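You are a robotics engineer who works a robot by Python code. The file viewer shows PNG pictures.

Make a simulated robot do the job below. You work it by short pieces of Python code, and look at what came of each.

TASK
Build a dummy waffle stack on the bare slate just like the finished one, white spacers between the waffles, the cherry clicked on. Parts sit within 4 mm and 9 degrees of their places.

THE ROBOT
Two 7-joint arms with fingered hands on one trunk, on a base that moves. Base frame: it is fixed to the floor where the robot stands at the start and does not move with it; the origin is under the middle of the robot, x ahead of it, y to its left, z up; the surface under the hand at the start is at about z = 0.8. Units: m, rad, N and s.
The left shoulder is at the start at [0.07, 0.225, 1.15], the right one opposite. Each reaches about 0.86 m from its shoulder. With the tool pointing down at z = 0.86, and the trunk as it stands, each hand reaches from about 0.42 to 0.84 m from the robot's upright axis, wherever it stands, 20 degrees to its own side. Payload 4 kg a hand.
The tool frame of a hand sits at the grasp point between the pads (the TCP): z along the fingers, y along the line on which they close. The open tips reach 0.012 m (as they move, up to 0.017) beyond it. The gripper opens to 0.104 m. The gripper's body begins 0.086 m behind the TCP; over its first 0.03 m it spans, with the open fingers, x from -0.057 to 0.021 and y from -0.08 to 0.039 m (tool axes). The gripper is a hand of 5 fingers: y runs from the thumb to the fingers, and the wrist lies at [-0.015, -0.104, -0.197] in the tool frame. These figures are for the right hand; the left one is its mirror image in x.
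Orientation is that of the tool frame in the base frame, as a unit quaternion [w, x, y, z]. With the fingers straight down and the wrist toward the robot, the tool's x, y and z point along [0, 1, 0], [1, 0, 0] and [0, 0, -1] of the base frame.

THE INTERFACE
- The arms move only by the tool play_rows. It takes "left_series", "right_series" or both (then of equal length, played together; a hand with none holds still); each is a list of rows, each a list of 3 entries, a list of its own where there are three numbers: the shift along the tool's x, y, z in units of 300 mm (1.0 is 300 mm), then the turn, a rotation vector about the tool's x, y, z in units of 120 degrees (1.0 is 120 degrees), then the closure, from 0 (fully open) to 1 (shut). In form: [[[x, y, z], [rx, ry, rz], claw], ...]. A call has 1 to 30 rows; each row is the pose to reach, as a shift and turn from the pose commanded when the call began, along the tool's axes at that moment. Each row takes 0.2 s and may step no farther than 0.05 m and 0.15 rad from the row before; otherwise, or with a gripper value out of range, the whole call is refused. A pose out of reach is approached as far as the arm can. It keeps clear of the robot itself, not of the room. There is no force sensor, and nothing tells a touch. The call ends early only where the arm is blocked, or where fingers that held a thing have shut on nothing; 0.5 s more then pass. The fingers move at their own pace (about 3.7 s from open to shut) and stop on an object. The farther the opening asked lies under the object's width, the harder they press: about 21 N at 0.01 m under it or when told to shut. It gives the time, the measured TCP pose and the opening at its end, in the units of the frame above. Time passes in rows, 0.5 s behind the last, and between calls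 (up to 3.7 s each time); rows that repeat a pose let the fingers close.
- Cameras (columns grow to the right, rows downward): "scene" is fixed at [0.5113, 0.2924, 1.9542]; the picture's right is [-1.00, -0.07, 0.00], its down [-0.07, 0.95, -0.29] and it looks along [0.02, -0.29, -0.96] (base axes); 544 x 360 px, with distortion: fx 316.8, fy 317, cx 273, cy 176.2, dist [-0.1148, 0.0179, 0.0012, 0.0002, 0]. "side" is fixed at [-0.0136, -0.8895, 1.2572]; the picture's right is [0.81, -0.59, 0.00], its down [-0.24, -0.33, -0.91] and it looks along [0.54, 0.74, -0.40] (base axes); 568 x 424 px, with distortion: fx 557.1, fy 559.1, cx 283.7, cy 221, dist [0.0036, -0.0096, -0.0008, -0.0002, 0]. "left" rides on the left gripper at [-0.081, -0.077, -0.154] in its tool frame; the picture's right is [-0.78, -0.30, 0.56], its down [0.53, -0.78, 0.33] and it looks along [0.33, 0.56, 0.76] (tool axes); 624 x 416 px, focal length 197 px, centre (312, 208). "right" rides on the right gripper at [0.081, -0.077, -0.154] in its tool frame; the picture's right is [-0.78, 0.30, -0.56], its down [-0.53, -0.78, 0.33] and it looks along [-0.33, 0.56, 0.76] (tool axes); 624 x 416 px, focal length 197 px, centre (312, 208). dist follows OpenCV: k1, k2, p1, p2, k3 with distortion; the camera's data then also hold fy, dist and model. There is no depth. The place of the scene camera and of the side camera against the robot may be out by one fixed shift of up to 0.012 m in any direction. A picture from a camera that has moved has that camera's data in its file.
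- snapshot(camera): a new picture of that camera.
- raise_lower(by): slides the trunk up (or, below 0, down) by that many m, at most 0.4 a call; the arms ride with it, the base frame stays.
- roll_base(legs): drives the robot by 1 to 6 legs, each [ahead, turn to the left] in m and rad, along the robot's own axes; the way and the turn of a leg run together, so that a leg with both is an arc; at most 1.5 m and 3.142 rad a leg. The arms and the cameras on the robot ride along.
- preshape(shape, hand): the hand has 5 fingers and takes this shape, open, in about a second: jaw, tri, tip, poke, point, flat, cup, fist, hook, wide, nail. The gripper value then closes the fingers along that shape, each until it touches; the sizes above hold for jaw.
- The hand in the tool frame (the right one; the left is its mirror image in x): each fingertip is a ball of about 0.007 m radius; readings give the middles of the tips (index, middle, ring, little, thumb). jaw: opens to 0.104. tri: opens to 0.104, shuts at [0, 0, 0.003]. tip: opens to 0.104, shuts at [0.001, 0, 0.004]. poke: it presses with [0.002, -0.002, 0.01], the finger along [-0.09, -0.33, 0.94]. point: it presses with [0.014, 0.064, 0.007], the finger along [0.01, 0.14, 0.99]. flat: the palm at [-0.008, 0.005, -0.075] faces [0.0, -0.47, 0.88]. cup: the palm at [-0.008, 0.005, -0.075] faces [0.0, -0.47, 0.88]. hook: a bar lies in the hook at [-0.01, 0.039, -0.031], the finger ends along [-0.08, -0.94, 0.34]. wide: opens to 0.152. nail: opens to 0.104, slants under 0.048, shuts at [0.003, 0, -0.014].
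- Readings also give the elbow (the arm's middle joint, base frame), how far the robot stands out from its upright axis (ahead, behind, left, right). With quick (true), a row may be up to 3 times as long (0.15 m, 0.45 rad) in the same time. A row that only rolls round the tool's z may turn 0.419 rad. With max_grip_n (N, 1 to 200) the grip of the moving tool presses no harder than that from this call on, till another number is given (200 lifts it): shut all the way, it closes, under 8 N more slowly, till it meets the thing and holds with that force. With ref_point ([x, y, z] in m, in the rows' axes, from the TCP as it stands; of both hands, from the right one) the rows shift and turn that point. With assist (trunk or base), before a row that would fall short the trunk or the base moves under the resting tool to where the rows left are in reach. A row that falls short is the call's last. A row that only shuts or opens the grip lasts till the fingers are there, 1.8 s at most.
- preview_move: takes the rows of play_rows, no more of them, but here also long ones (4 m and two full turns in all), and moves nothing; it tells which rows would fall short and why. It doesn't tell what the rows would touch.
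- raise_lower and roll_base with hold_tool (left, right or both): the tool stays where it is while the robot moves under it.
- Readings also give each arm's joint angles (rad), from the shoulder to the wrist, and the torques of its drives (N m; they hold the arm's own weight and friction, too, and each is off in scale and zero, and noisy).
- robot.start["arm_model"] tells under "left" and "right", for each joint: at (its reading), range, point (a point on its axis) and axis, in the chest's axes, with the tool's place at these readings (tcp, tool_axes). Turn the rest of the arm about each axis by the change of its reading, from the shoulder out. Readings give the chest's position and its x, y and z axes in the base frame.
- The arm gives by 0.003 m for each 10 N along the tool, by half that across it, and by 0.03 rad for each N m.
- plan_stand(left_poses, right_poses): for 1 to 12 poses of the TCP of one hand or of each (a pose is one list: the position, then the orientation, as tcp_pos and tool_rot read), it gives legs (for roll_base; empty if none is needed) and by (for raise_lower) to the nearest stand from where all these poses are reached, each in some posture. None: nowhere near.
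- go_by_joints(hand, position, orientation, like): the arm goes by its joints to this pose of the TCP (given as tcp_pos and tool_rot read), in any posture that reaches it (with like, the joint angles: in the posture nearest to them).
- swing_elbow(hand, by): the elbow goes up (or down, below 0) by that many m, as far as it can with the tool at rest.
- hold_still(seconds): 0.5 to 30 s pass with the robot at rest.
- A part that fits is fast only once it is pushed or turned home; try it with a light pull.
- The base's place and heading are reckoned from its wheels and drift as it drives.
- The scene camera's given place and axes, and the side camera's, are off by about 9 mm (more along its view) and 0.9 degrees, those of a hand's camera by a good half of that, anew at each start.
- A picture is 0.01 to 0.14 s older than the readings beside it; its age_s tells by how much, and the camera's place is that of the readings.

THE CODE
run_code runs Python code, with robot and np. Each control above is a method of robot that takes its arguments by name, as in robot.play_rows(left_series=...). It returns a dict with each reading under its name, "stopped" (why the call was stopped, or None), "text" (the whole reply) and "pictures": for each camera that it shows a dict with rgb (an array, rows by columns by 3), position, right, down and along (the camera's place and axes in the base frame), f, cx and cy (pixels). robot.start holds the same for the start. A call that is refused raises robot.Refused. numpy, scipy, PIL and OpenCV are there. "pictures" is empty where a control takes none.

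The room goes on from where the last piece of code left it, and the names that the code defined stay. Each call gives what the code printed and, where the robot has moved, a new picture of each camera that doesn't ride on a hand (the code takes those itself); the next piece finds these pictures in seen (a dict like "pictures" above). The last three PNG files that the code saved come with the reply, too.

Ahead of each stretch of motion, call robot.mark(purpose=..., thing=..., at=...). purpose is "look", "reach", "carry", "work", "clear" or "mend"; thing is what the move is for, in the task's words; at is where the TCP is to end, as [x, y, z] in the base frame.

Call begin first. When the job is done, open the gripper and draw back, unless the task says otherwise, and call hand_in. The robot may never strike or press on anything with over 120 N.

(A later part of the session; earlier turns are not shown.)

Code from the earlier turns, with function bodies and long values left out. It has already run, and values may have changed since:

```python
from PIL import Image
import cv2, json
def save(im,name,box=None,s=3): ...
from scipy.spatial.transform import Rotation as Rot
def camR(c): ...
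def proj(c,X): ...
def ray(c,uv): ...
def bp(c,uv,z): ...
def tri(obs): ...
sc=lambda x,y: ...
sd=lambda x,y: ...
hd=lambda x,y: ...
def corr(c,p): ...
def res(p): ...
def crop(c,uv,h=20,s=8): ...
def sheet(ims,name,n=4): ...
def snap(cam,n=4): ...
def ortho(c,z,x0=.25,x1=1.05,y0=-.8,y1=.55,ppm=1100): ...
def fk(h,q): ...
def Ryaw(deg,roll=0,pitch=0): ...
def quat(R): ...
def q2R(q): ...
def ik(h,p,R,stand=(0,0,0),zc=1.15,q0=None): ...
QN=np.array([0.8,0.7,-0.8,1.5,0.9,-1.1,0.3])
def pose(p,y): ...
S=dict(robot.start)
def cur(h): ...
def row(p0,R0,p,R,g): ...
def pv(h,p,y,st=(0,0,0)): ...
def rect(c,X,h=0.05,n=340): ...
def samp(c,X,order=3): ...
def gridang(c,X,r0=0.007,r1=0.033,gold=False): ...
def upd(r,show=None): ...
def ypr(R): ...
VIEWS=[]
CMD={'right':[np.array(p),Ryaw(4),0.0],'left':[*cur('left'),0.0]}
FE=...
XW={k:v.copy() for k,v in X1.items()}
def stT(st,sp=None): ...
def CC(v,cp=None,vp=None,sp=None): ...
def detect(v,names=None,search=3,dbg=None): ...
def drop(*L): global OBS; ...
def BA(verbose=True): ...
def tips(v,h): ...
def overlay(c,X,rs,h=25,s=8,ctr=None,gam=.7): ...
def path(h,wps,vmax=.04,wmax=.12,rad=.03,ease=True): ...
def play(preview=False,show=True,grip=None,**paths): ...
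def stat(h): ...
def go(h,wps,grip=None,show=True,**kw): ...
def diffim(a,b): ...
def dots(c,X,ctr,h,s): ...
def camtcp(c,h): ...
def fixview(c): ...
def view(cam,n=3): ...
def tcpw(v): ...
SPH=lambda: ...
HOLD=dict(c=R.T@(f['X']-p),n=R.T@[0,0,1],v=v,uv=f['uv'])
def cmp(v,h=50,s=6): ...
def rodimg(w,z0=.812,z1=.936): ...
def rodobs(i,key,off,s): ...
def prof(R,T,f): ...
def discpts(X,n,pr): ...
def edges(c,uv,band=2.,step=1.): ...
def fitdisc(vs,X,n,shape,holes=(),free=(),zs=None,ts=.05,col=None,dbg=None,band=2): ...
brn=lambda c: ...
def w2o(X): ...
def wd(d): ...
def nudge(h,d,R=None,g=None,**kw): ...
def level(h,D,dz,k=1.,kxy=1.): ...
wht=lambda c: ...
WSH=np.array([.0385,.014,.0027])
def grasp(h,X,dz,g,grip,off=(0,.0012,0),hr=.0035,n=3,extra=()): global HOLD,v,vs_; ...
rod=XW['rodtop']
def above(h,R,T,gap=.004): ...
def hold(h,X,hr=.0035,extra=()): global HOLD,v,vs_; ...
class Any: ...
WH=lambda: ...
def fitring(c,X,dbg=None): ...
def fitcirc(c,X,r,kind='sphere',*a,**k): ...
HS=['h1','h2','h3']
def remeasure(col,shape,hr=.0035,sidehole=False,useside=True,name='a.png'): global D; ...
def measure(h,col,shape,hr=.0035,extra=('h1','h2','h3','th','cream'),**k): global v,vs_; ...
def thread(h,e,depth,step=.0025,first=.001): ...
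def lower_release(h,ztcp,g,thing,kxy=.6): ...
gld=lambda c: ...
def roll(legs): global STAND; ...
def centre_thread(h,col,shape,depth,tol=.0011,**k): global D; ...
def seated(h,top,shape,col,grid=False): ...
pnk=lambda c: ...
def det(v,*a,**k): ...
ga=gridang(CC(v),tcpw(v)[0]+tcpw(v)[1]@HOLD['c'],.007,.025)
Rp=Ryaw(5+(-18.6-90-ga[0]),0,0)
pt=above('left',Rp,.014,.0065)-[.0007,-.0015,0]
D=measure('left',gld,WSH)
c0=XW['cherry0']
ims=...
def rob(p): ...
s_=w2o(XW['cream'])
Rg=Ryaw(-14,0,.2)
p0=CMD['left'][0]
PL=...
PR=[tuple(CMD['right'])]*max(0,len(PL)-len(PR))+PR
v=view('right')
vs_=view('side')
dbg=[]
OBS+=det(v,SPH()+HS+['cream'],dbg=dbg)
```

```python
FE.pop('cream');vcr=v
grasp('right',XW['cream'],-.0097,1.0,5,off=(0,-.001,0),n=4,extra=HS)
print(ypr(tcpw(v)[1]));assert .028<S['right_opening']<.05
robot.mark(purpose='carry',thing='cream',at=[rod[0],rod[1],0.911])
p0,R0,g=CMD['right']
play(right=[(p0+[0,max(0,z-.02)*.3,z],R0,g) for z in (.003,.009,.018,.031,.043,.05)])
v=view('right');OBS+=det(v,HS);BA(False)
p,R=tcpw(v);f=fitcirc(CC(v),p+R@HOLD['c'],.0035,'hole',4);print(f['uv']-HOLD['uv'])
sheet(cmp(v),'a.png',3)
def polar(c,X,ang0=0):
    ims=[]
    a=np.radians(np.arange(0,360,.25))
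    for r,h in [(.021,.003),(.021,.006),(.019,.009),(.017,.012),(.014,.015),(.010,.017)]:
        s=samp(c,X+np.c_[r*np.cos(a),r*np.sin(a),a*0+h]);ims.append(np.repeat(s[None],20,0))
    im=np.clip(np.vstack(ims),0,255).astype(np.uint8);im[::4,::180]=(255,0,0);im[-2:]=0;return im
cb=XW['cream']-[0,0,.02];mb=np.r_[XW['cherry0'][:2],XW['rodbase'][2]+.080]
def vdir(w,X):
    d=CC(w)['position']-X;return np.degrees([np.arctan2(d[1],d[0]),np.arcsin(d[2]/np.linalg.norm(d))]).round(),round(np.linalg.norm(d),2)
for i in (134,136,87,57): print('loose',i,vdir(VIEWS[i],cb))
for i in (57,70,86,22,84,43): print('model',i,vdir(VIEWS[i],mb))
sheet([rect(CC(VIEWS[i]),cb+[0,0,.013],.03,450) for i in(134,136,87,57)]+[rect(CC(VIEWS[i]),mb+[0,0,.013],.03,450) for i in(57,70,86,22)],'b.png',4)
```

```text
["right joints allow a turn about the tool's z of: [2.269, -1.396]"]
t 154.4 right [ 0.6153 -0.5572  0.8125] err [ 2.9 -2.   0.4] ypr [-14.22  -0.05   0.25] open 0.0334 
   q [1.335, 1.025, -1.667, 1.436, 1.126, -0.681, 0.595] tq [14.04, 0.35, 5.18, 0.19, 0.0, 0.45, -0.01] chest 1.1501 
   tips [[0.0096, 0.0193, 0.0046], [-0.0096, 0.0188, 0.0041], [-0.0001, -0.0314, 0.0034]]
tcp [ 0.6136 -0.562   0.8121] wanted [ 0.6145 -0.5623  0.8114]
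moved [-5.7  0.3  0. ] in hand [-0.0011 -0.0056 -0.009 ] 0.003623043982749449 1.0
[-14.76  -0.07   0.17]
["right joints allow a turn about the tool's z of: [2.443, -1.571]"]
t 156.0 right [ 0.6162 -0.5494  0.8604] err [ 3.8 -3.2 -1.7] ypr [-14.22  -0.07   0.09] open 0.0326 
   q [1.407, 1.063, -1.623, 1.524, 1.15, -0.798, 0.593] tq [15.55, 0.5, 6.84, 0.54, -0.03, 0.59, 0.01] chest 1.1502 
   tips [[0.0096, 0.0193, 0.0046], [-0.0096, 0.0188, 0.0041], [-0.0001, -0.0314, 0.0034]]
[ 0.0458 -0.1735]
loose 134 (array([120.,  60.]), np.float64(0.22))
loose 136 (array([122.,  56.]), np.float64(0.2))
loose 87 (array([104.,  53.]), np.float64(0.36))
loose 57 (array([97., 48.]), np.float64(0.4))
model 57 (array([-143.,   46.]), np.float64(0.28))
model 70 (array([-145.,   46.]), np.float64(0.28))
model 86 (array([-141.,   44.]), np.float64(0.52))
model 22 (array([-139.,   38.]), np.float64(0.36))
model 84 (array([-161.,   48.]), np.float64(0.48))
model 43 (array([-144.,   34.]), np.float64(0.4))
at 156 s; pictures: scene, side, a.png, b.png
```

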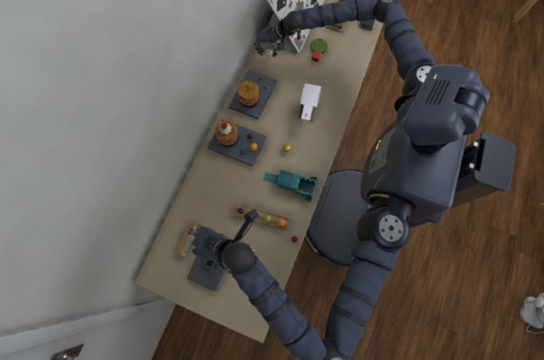

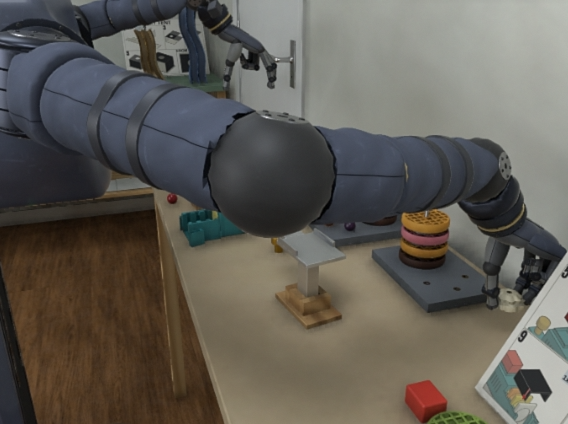

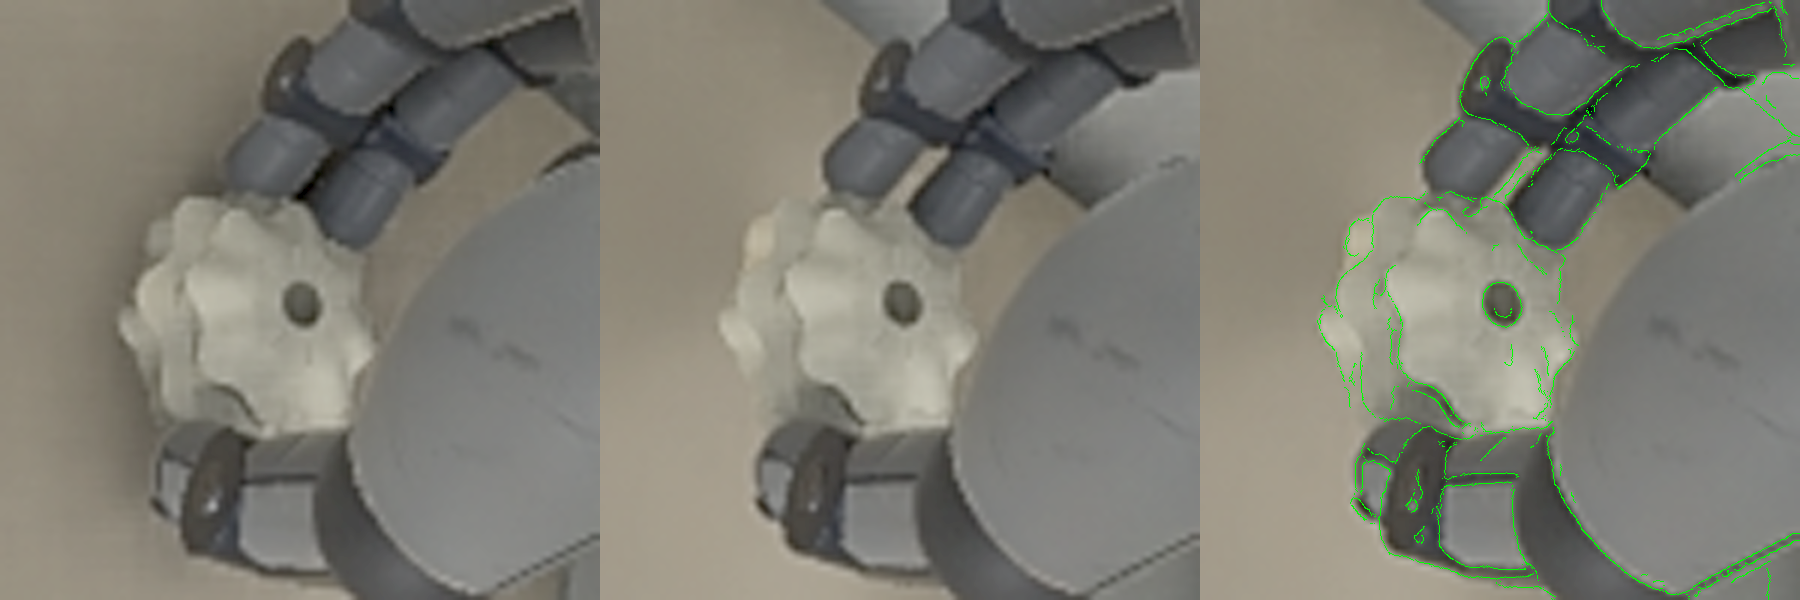

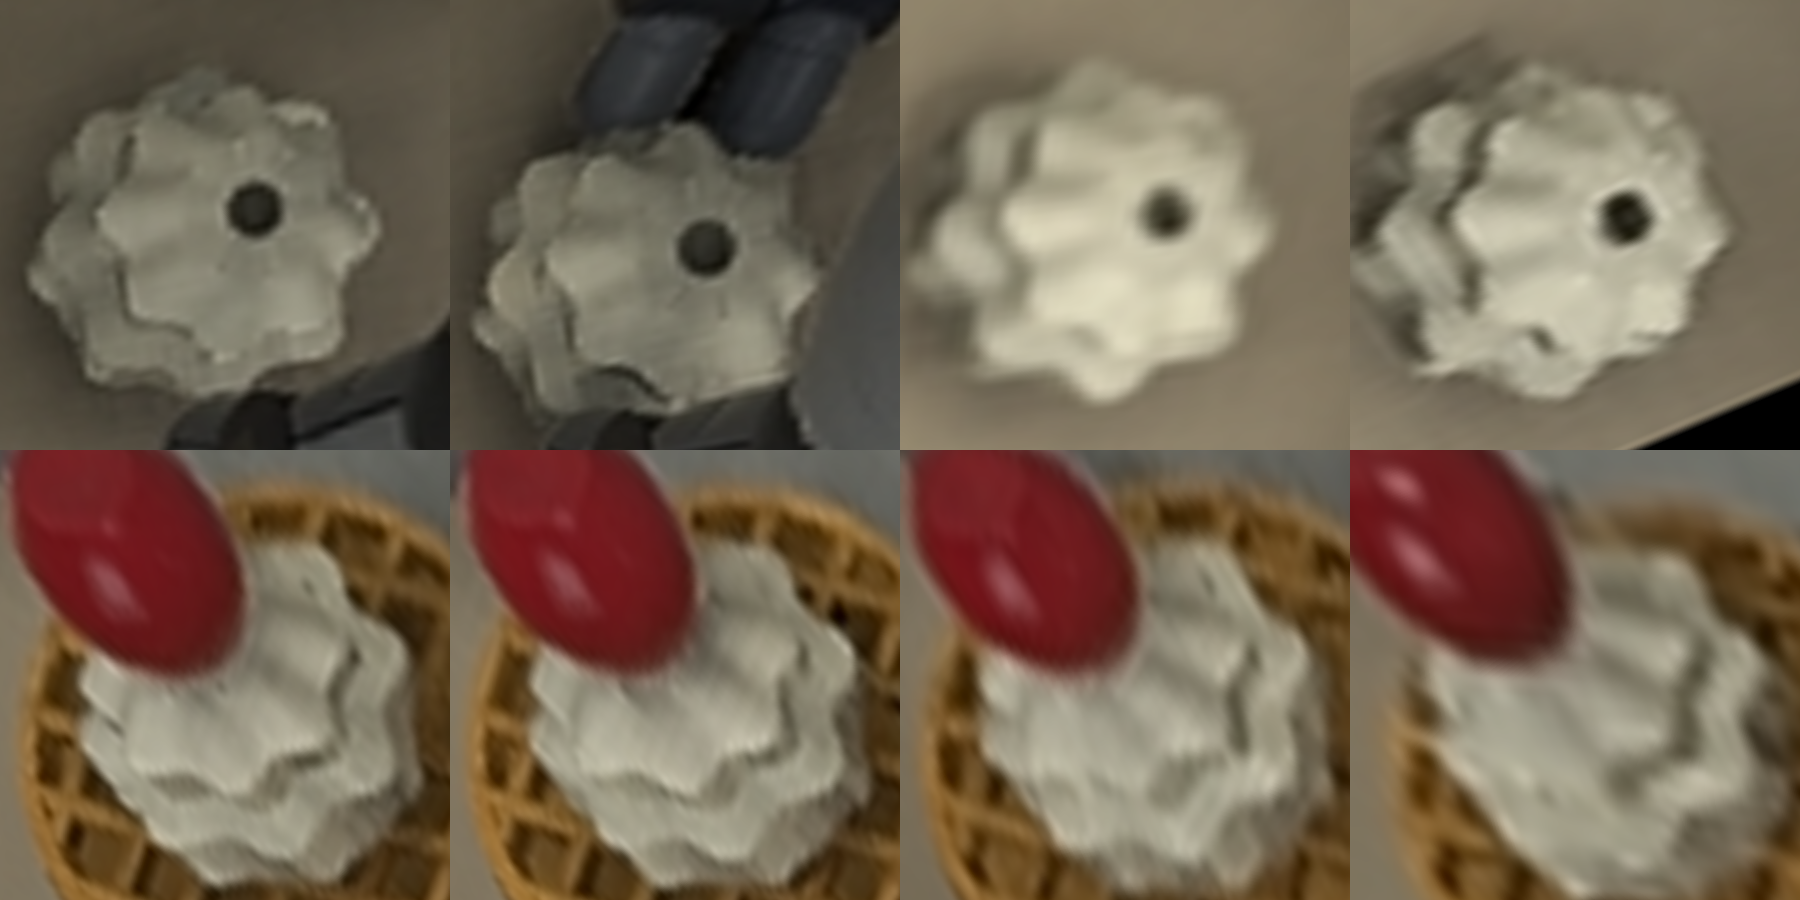

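```python
Rp=Ryaw(-6.5,0,0);pt=above('right',Rp,.0198,.006)-[.0035,-.002,0];p0=CMD['right'][0]
go('right',[([.635,-.47,.97],Rp,None),(pt+[0,0,.022],Rp,None),(pt,Rp,None)],vmax=.026,rad=.018)
def mcream():
    global v,vs_,D
    v=view('right');vs_=view('side');OBS.extend(det(v,SPH()+HS+['th'],search=4));BA(False)
    p,R=tcpw(v);n=R@HOLD['n'];d1=[];f=fitcirc(CC(v),p+R@HOLD['c'],.0035,'hole',1.5,dbg=d1);f2=fitcirc(CC(vs_),f['X'],.0035,'hole',1,dbg=d1)
    X,e=tri([(CC(v),f['uv']),(CC(vs_),f2['uv'])]);rod=XW['rodtop']
    D=dict(Bh=f['X']-n*.0198,Bt=X-n*.0198,n=n);D['B']=.6*D['Bh']+.4*D['Bt']
    print('n',sum(o['v']==v['id'] for o in OBS),'shift',(f['uv']-HOLD['uv']).round(2),'hand',((D['Bh']-rod)*1e3).round(2),'tri',((D['Bt']-rod)*1e3).round(2),e,'tilt',np.degrees(n[:2]))
    sheet(cmp(v)[2:]+[overlay(CC(vs_),[f['X'],D['Bh']],[-.0035,-.021],25,12,gam=1),cv2.resize(d1[1],(600,600))],'a.png',3)
mcream()
```

```text
["right joints allow a turn about the tool's z of: [2.443, -2.094]"]
t 159.1 right [ 0.6742 -0.3495  0.9432] err [ 4.2 -3.3 -1.6] ypr [-6.81 -0.09 -0.08] open 0.0326 
   q [1.557, 0.728, -1.585, 1.681, 1.065, -1.108, 0.899] tq [17.98, -0.68, 7.03, 0.62, -0.3, 0.54, 0.05] chest 1.1517 
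   tips [[0.0096, 0.0193, 0.0046], [-0.0096, 0.0188, 0.0041], [-0.0001, -0.0314, 0.0034]]
n 6 shift [-0.42 -0.36] hand [ 0.39 -0.32  4.52] tri [-0.08  0.16  4.75] [array([-0.4,  0.2]), array([ 0.2, -0.1])] tilt [0.0272 0.2586]
at 159 s; pictures: scene, side, a.png
```

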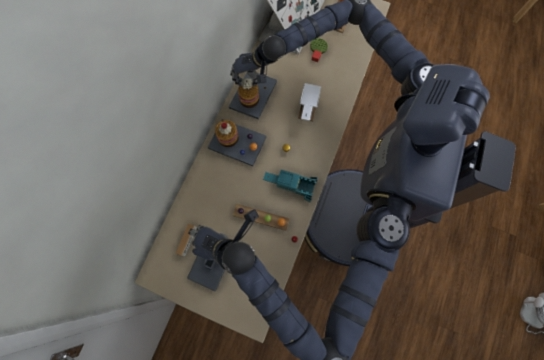

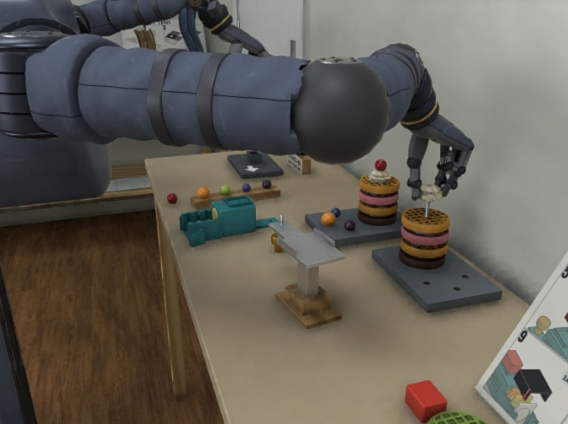

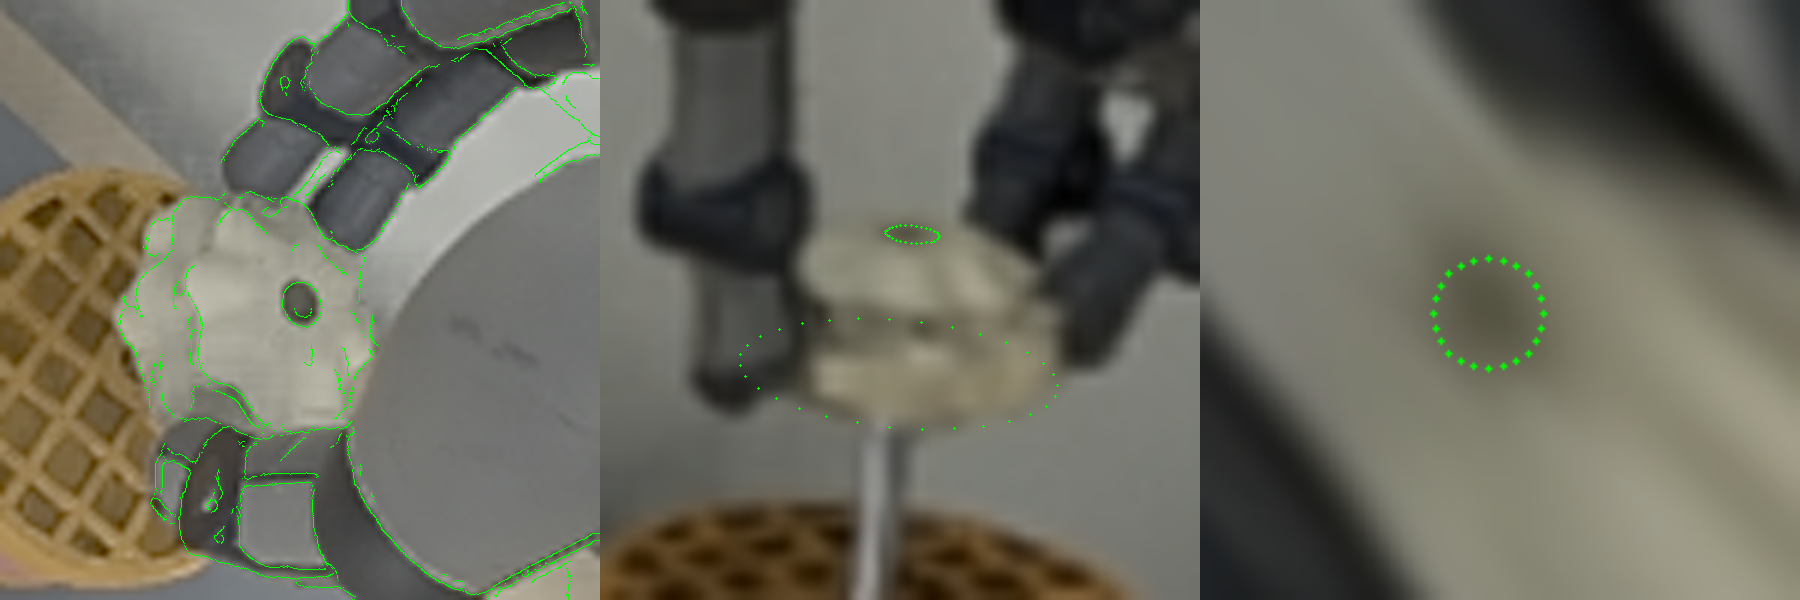

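```python
thread('right',D['B']-XW['rodtop'],.013,step=.003,first=.002)
mcream()
```

```text
["right joints allow a turn about the tool's z of: [2.443, -2.094]"]
t 160.3 right [ 0.6735 -0.3489  0.9308] err [ 3.7 -2.9 -1. ] ypr [-6.81 -0.09 -0.08] open 0.0324 
   q [1.553, 0.728, -1.618, 1.684, 1.047, -1.077, 0.922] tq [16.82, -0.92, 6.66, 0.85, -0.24, 0.51, 0.08] chest 1.1514 
   tips [[0.0096, 0.0193, 0.0046], [-0.0096, 0.0188, 0.0041], [-0.0001, -0.0314, 0.0034]]
n 6 shift [-0.23 -0.34] hand [-0.22  0.1  -8.29] tri [-0.19  0.16 -7.82] [array([ 0.2, -0.2]), array([-0.1,  0.1])] tilt [-0.0275  0.2666]
at 160 s; pictures: scene, side, a.png
```

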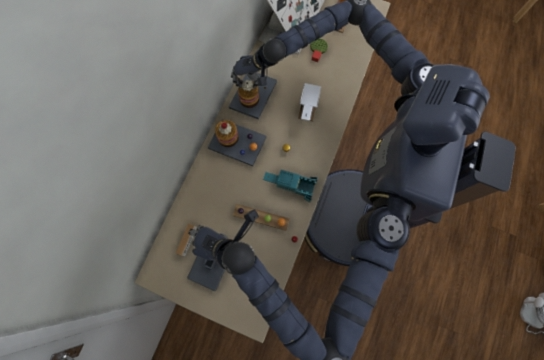

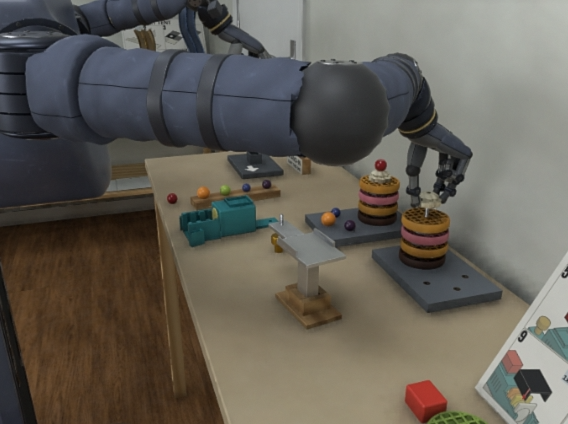

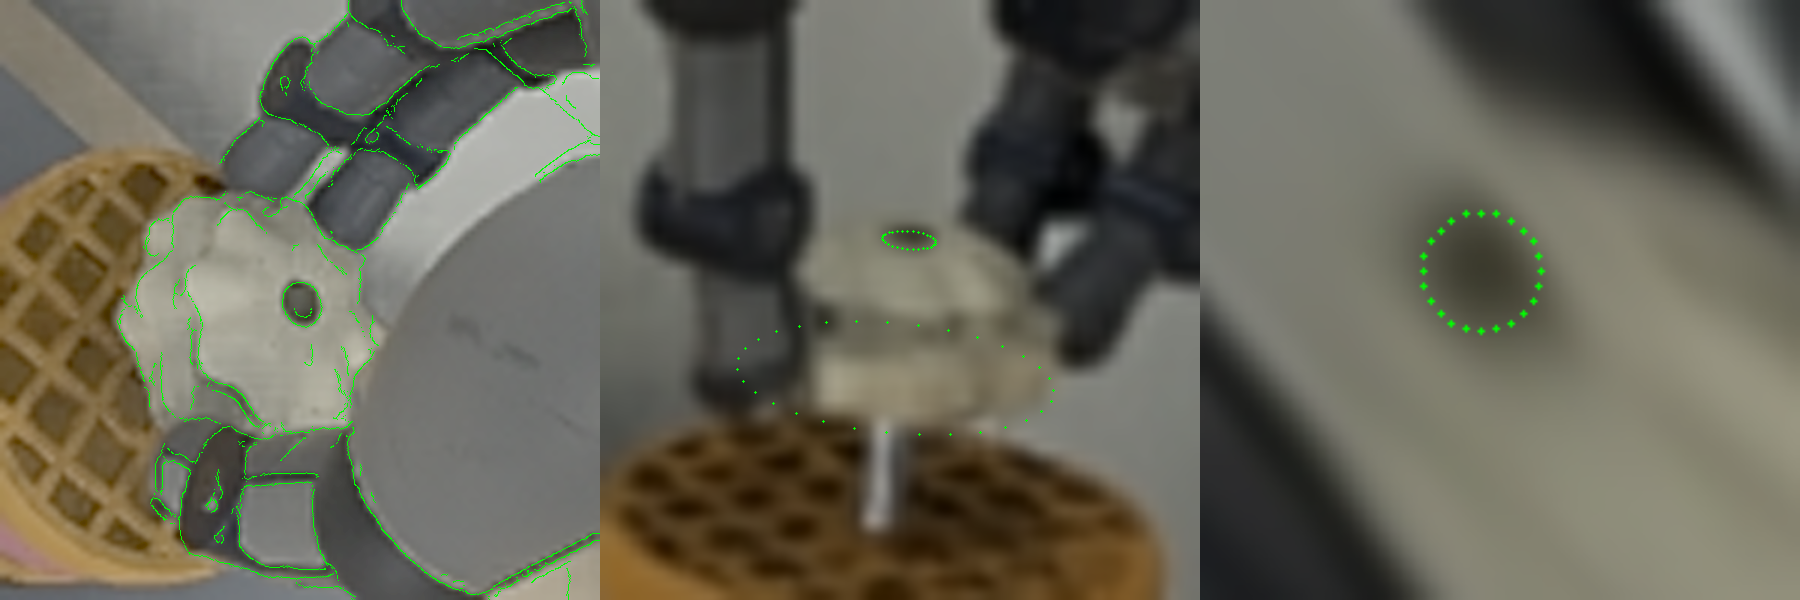

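```python
lower_release('right',.9118,.5,'cream')
def pvs(h,wps,dth=0,ahead=0):
    c=np.array(S['chest position'])*[1,1,0];Rb=Rot.from_euler('z',-dth).as_matrix();c2=rob([ahead*np.cos(dth/2),ahead*np.sin(dth/2),0])
    rows=[row(CMD[h][0],CMD[h][1],Rb@(w2o(p)-c2)+c,Rb@Ryaw(y),.5) for p,y in wps]
    return robot.preview_move(**{h+'_series':rows})['text'].split('\n')[0][:200]
print({k:XW[k] for k in ['cherry','or','bl','pu','gr','or0','bl0','pu0','cherry0']+HS})
for dth in (.3,.45):
    for k,hk,y0,y1 in [('cherry','rodtop',45,5),('pu','h3',50,0),('bl','h1',55,0),('or','h2',55,0)]:
        a=XW[k];b=XW[hk]+[0,0,.01]
        print(dth,k,pvs('right',[([.6,-.1,1.],30),(a+[0,0,.1],y0),(a,y0),(a+[0,0,.1],y0),([.6,-.1,1.],30),(np.r_[b[:2],.99],y1),(b,y1)],dth),ik('right',a,Ryaw(y0),(.12,-.02,-.3+dth),q0=QN)[0].round(2))
```

```text
["right joints allow a turn about the tool's z of: [2.443, -2.094]"]
t 161.2 right [ 0.6732 -0.3499  0.9125] err [ 3.3 -3.8 -0.5] ypr [-6.73 -0.25 -0.07] open 0.0324 
   q [1.515, 0.728, -1.627, 1.677, 1.009, -1.047, 0.934] tq [16.71, -0.3, 6.34, 0.77, -0.21, 0.26, 0.06] chest 1.1514 
   tips [[0.0096, 0.0193, 0.0046], [-0.0096, 0.0188, 0.0041], [-0.0001, -0.0314, 0.0034]]
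["right joints allow a turn about the tool's z of: [2.443, -2.094]"]
t 162.7 right [ 0.6728 -0.3498  0.9111] err [ 2.9 -3.7 -1.9] ypr [-6.81 -0.09 -0.08] open 0.0522 
   q [1.515, 0.73, -1.627, 1.679, 1.009, -1.049, 0.934] tq [17.5, -1.24, 6.75, 0.52, -0.32, 0.47, 0.06] chest 1.1514 
   tips [[0.0093, 0.0332, 0.0044], [-0.0091, 0.0331, 0.0043], [-0.0001, -0.0341, 0.0034]]
{'cherry': array([0.4568, 0.1791, 0.8118]), 'or': array([0.5069, 0.1246, 0.8302]), 'bl': array([0.6047, 0.1051, 0.827 ]), 'pu': array([0.6537, 0.0952, 0.8278]), 'gr': array([0.5559, 0.1148, 0.8286]), 'or0': array([ 0.6314, -0.1497,  0.8316]), 'bl0': array([ 0.6709, -0.1256,  0.8277]), 'pu0': array([ 0.6489, -0.1921,  0.8288]), 'cherry0': array([ 0.7313, -0.1821,  0.9302]), 'h1': array([ 0.6102, -0.4145,  0.8192]), 'h2': array([ 0.6339, -0.4542,  0.8192]), 'h3': array([ 0.6766, -0.4369,  0.8192])}
0.3 cherry every row is in reach [ 1.03 -0.06 -1.62  1.84  0.47 -1.39  1.11]
0.3 pu every row is in reach [ 1.12  0.18 -1.37  1.5   0.85 -1.05  0.45]
0.3 bl every row is in reach [ 1.04  0.18 -1.33  1.64  0.79 -1.13  0.43]
0.3 or every row is in reach [ 0.94  0.14 -1.38  1.9   0.6  -1.32  0.66]
0.45 cherry every row is in reach [ 0.88  0.07 -1.48  1.94  0.35 -1.52  1.05]
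0.45 pu every row is in reach [ 0.99  0.35 -1.21  1.66  0.76 -1.16  0.48]
0.45 bl every row is in reach [ 0.97  0.36 -1.25  1.79  0.74 -1.18  0.51]
0.45 or every row is in reach [ 0.92  0.3  -1.35  2.02  0.56 -1.35  0.76]
at 163 s; pictures: scene, side, a.png
```

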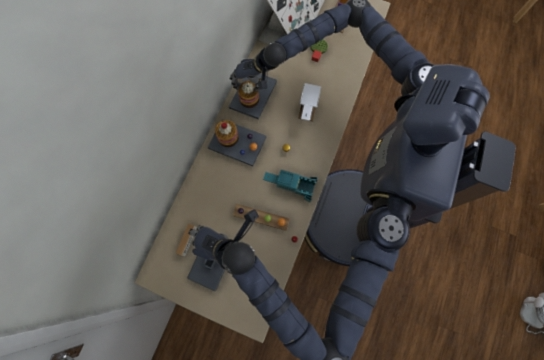

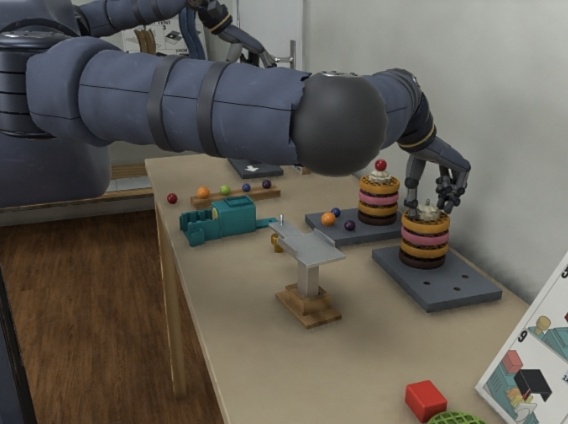

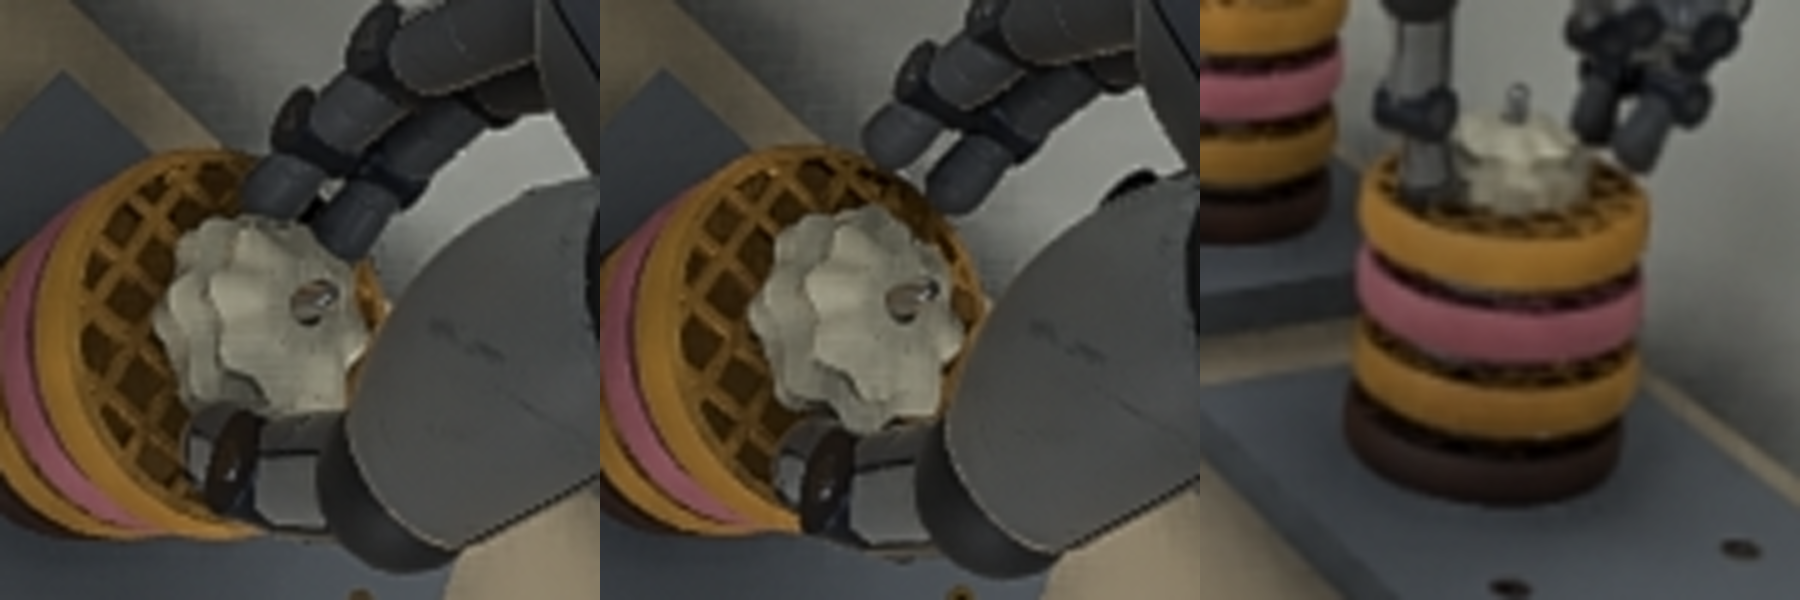

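```python
p0=CMD['right'][0];c_=XW['cherry']
robot.mark(purpose='reach',thing='cherry',at=[c_[0],c_[1],.815])
go('right',[(p0+[-.003,0,.06],None,.45),([.59,-.27,1.0],Ryaw(2),.55)],vmax=.035,rad=.02)
roll([[0,.45]])
v=view('right');w=view('left');dbg=[]
new=det(v,SPH(),search=10,dbg=dbg)+det(w,SPH(),search=10,dbg=dbg)
sheet(dbg,'b.png',7);save(np.hstack([w['rgb'],v['rgb']]),'a.png',None,1.5)
```

```text
["right joints allow a turn about the tool's z of: [2.618, -3.491]"]
t 164.5 right [ 0.5932 -0.2727  0.9975] err [ 3.2 -2.7 -2.5] ypr [ 1.78 -0.41  0.24] open 0.0464 
   q [1.672, 0.78, -1.55, 2.039, 1.136, -1.241, 1.014] tq [15.18, -1.8, 6.68, -0.18, -0.32, 0.35, 0.03] chest 1.1517 
   tips [[0.0092, 0.0299, 0.004], [-0.0091, 0.0303, 0.0039], [-0.001, -0.0316, 0.003]]
[0.1196, -0.0179, 0.138] [0.1219, -0.0186, 1.1515] [[0.9898, 0.1422, -0.0002], [-0.1422, 0.9898, 0.0006], [0.0003, -0.0005, 1.0]] None
t 166.4 right [ 0.6569 -0.0486  0.9991] err [ 3.8 -0.4 -0.9] ypr [27.33 -0.41 -0.02] open 0.0464 
   q [1.674, 0.78, -1.55, 2.037, 1.14, -1.243, 1.002] tq [14.63, -1.41, 6.62, -0.09, -0.38, 0.53, 0.03] chest 1.1515 
   tips [[0.0092, 0.0299, 0.004], [-0.0088, 0.031, 0.0042], [-0.001, -0.0316, 0.003]]
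t 166.4 left [0.5295 0.4442 1.0305] err [0.1 0.9 0.5] ypr [5.11 0.15 0.33] open 0.0902 
   q [1.67, 1.55, -1.417, 2.065, 1.393, -1.218, 0.497] tq [10.57, -1.27, 7.88, -1.04, -0.44, 0.5, 0.01] chest 1.1515 
   tips [[-0.0077, 0.0531, 0.0047], [0.0092, 0.0526, 0.0039], [-0.0002, -0.0543, 0.0026]]
at 166 s; pictures: scene, side, b.png, a.png
```

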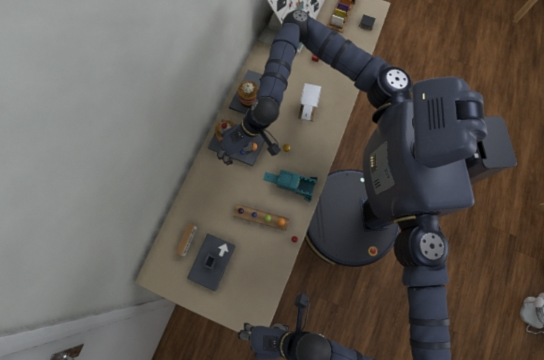

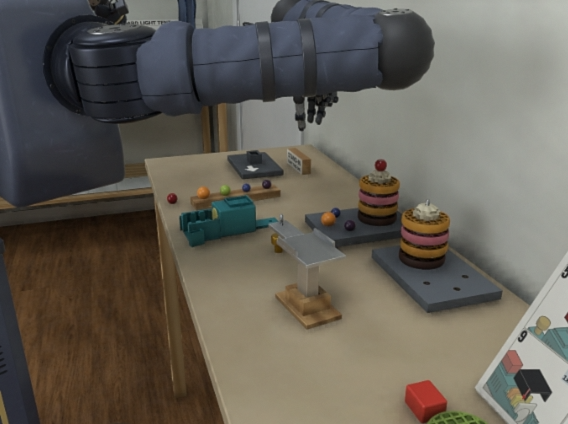

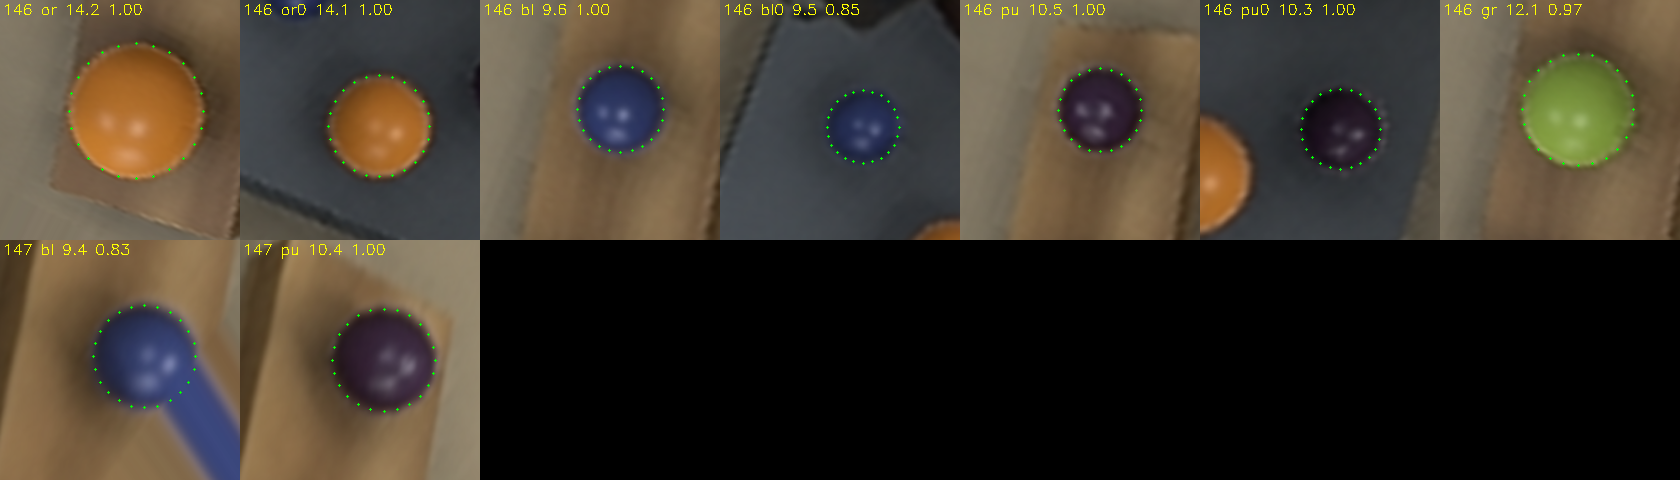

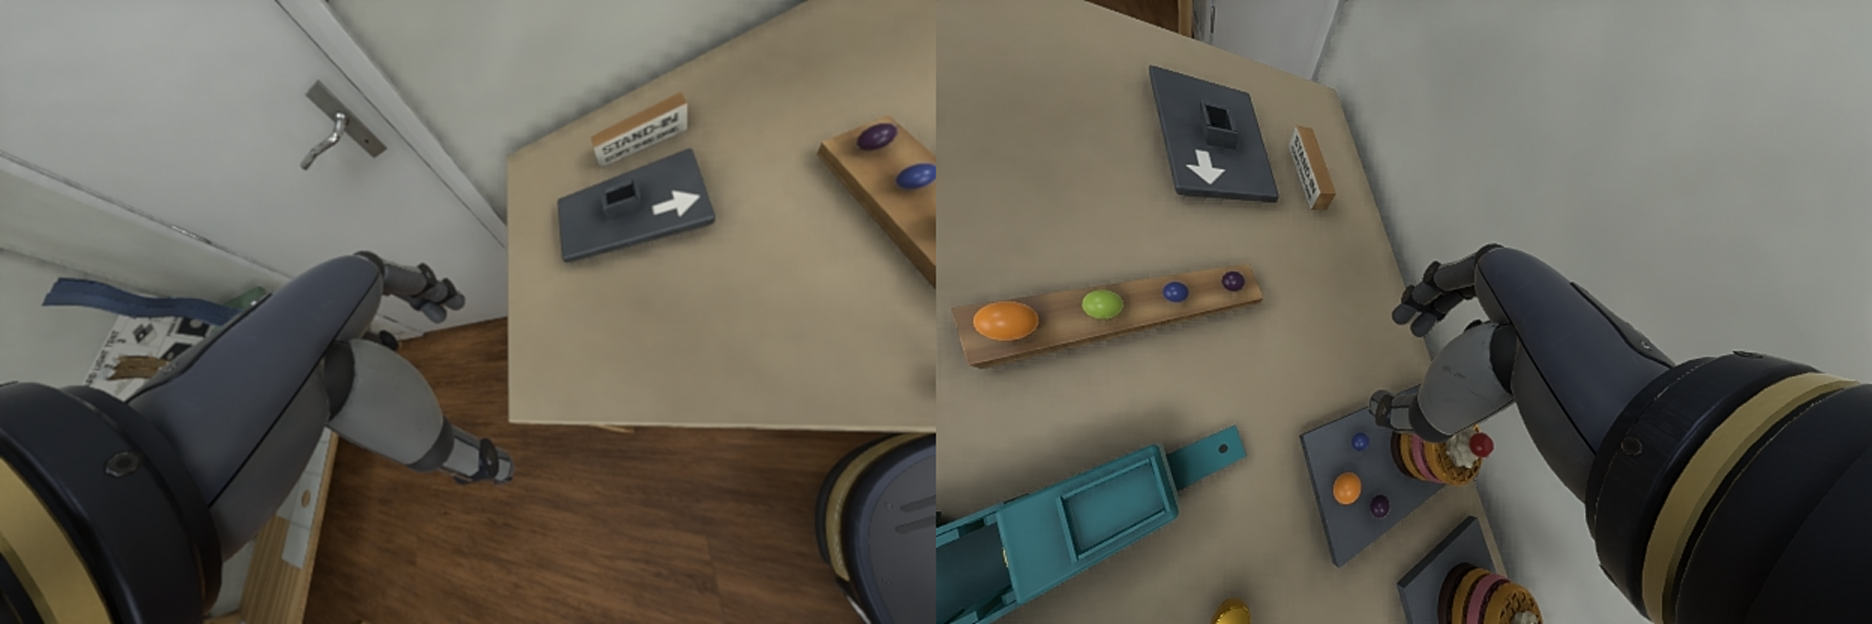

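```python
OBS+=new
BA(['cherry'])
print(FE.keys())
print({k:np.round(XW[k],4) for k in XW})
```

```text
scene [-3.4 -1.6 15.7 -8.  -7.4  1.4] [4.4 3.2 1.4 2.6 3.8 1.3]
side [  1.    7.9 -14.    9.3  -1.7  -0.6] [0.9 1.  0.8 1.  0.8 0.9]
left [ 3.   0.4  6.5  9.4 -5.  -7.3] [0.4 0.4 0.5 0.9 1.1 0.7]
right [  3.3   5.   -4.4  -4.8  -0.8 -10. ] [0.3 0.3 0.4 0.5 0.6 0.4]
vp 139 [-0.2  0.3  0.  -0.3 -0.2  0.8] n 6
vp 141 [-0.2  0.2 -0.2 -0.3 -0.3  0.4] n 6
vp 146 [-0.1 -0.1 -0.4 -0.3 -0.   0.2] n 7
vp 147 [ 0.1  0.1 -0.   0.1 -0.2  0.2] n 2
stands {0: array([0., 0., 0.]), 1: array([ 0.0027, -0.    , -0.0102]), 2: array([ 0.0022, -0.0013,  0.003 ])}
outl []
cherry [0.4567 0.1791 0.8118] [0.3 0.3 0.6]
dict_keys(['h1', 'h2', 'h3', 'cherry', 'cherry0', 'or', 'or0', 'bl', 'bl0', 'pu', 'pu0', 'gr', 'th'])
{'brown': array([ 0.4078, -0.1349,  0.8154]), 'goldR': array([ 0.3884, -0.5003,  0.8153]), 'goldL': array([0.5788, 0.366 , 0.8153]), 'pink': array([0.7464, 0.0046, 0.8153]), 'spR': array([ 0.5036, -0.4255,  0.8094]), 'spM': array([0.509 , 0.2322, 0.8093]), 'spF': array([0.9227, 0.3297, 0.8094]), 'cherry': array([0.4567, 0.1791, 0.8118]), 'cherry0': array([ 0.7313, -0.1822,  0.9302]), 'rodbase': array([ 0.6671, -0.3546,  0.8191]), 'rodtop': array([ 0.667 , -0.3545,  0.9281]), 'h1': array([ 0.6102, -0.4145,  0.8192]), 'h2': array([ 0.6339, -0.4542,  0.8192]), 'h3': array([ 0.6766, -0.4369,  0.8192]), 'or0': array([ 0.6314, -0.1497,  0.8316]), 'bl0': array([ 0.6709, -0.1257,  0.8277]), 'pu0': array([ 0.6489, -0.1921,  0.8288]), 'or': array([0.5069, 0.1246, 0.8303]), 'gr': array([0.5559, 0.1148, 0.8287]), 'bl': array([0.6048, 0.1051, 0.827 ]), 'pu': array([0.6538, 0.0953, 0.8278]), 'cream': array([ 0.6134, -0.562 ,  0.8211]), 's1': array([ 0.6255, -0.2773,  0.819 ]), 's2': array([ 0.566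 , -0.4569,  0.8191]), 's3': array([ 0.687 , -0.4973,  0.8191]), 's4': array([ 0.7465, -0.3185,  0.8191]), 'm1': array([ 0.6278, -0.0814,  0.8191]), 'm2': array([ 0.5878, -0.2028,  0.8191]), 'm3': array([ 0.7666, -0.2599,  0.8191]), 'm4': array([ 0.8052, -0.1397,  0.8191]), 't1': array([0.5408, 0.5301, 0.7995]), 't2': array([1.0093, 0.3757, 0.7995]), 'brown2': array([ 0.4015, -0.2097,  0.8153]), 'spR2': array([ 0.4717, -0.5006,  0.8094]), 'th': array([ 0.5678, -0.0435,  0.8069])}
at 166 s; pictures: none, as the robot has not moved
```

```python
a=view('scene');b=view('side');v=view('right')
save(a['rgb'],'a.png',None,2) if False else Image.fromarray(cv2.resize(a['rgb'],None,fx=2.5,fy=2.5,interpolation=cv2.INTER_CUBIC)).save('a.png')
Image.fromarray(cv2.resize(b['rgb'],None,fx=2.5,fy=2.5,interpolation=cv2.INTER_CUBIC)).save('b.png')
Image.fromarray(cv2.resize(v['rgb'],None,fx=2.2,fy=2.2,interpolation=cv2.INTER_CUBIC)).save('c.png')
print(CMD['right'],ypr(CMD['right'][1]));stat('right');print(tcpw(v))
print(FE)
```

```text
[array([ 0.6531, -0.0482,  1.    ]), array([[-0.4563,  0.8898, -0.    ],
       [ 0.8898,  0.4563,  0.    ],
       [-0.    ,  0.    , -1.    ]]), 0.5500000000000003] [27.15  0.    0.  ]
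t 166.4 right [ 0.6569 -0.0486  0.9991] err [ 3.8 -0.4 -0.9] ypr [27.33 -0.41 -0.02] open 0.0464 
   q [1.674, 0.78, -1.55, 2.037, 1.14, -1.243, 1.002] tq [14.63, -1.41, 6.62, -0.09, -0.38, 0.53, 0.03] chest 1.1515 
   tips [[0.0092, 0.0299, 0.004], [-0.0088, 0.031, 0.0042], [-0.001, -0.0316, 0.003]]
(array([ 0.6591, -0.0479,  0.9994]), array([[-0.4625,  0.8866,  0.0071],
       [ 0.8866,  0.4625,  0.0021],
       [-0.0014,  0.0073, -1.    ]]))
{'h1': ('ring', 0.0052), 'h2': ('ring', 0.0052), 'h3': ('ring', 0.0052), 'cherry': ('sphere', 0.0114), 'cherry0': ('sphere', 0.0114), 'or': ('sphere', 0.0139), 'or0': ('sphere', 0.0139), 'bl': ('sphere', 0.0095), 'bl0': ('sphere', 0.0095), 'pu': ('sphere', 0.0104), 'pu0': ('sphere', 0.0104), 'gr': ('sphere', 0.0118), 'th': ('hole', 0.0035)}
at 166 s; pictures: a.png, b.png, c.png
```

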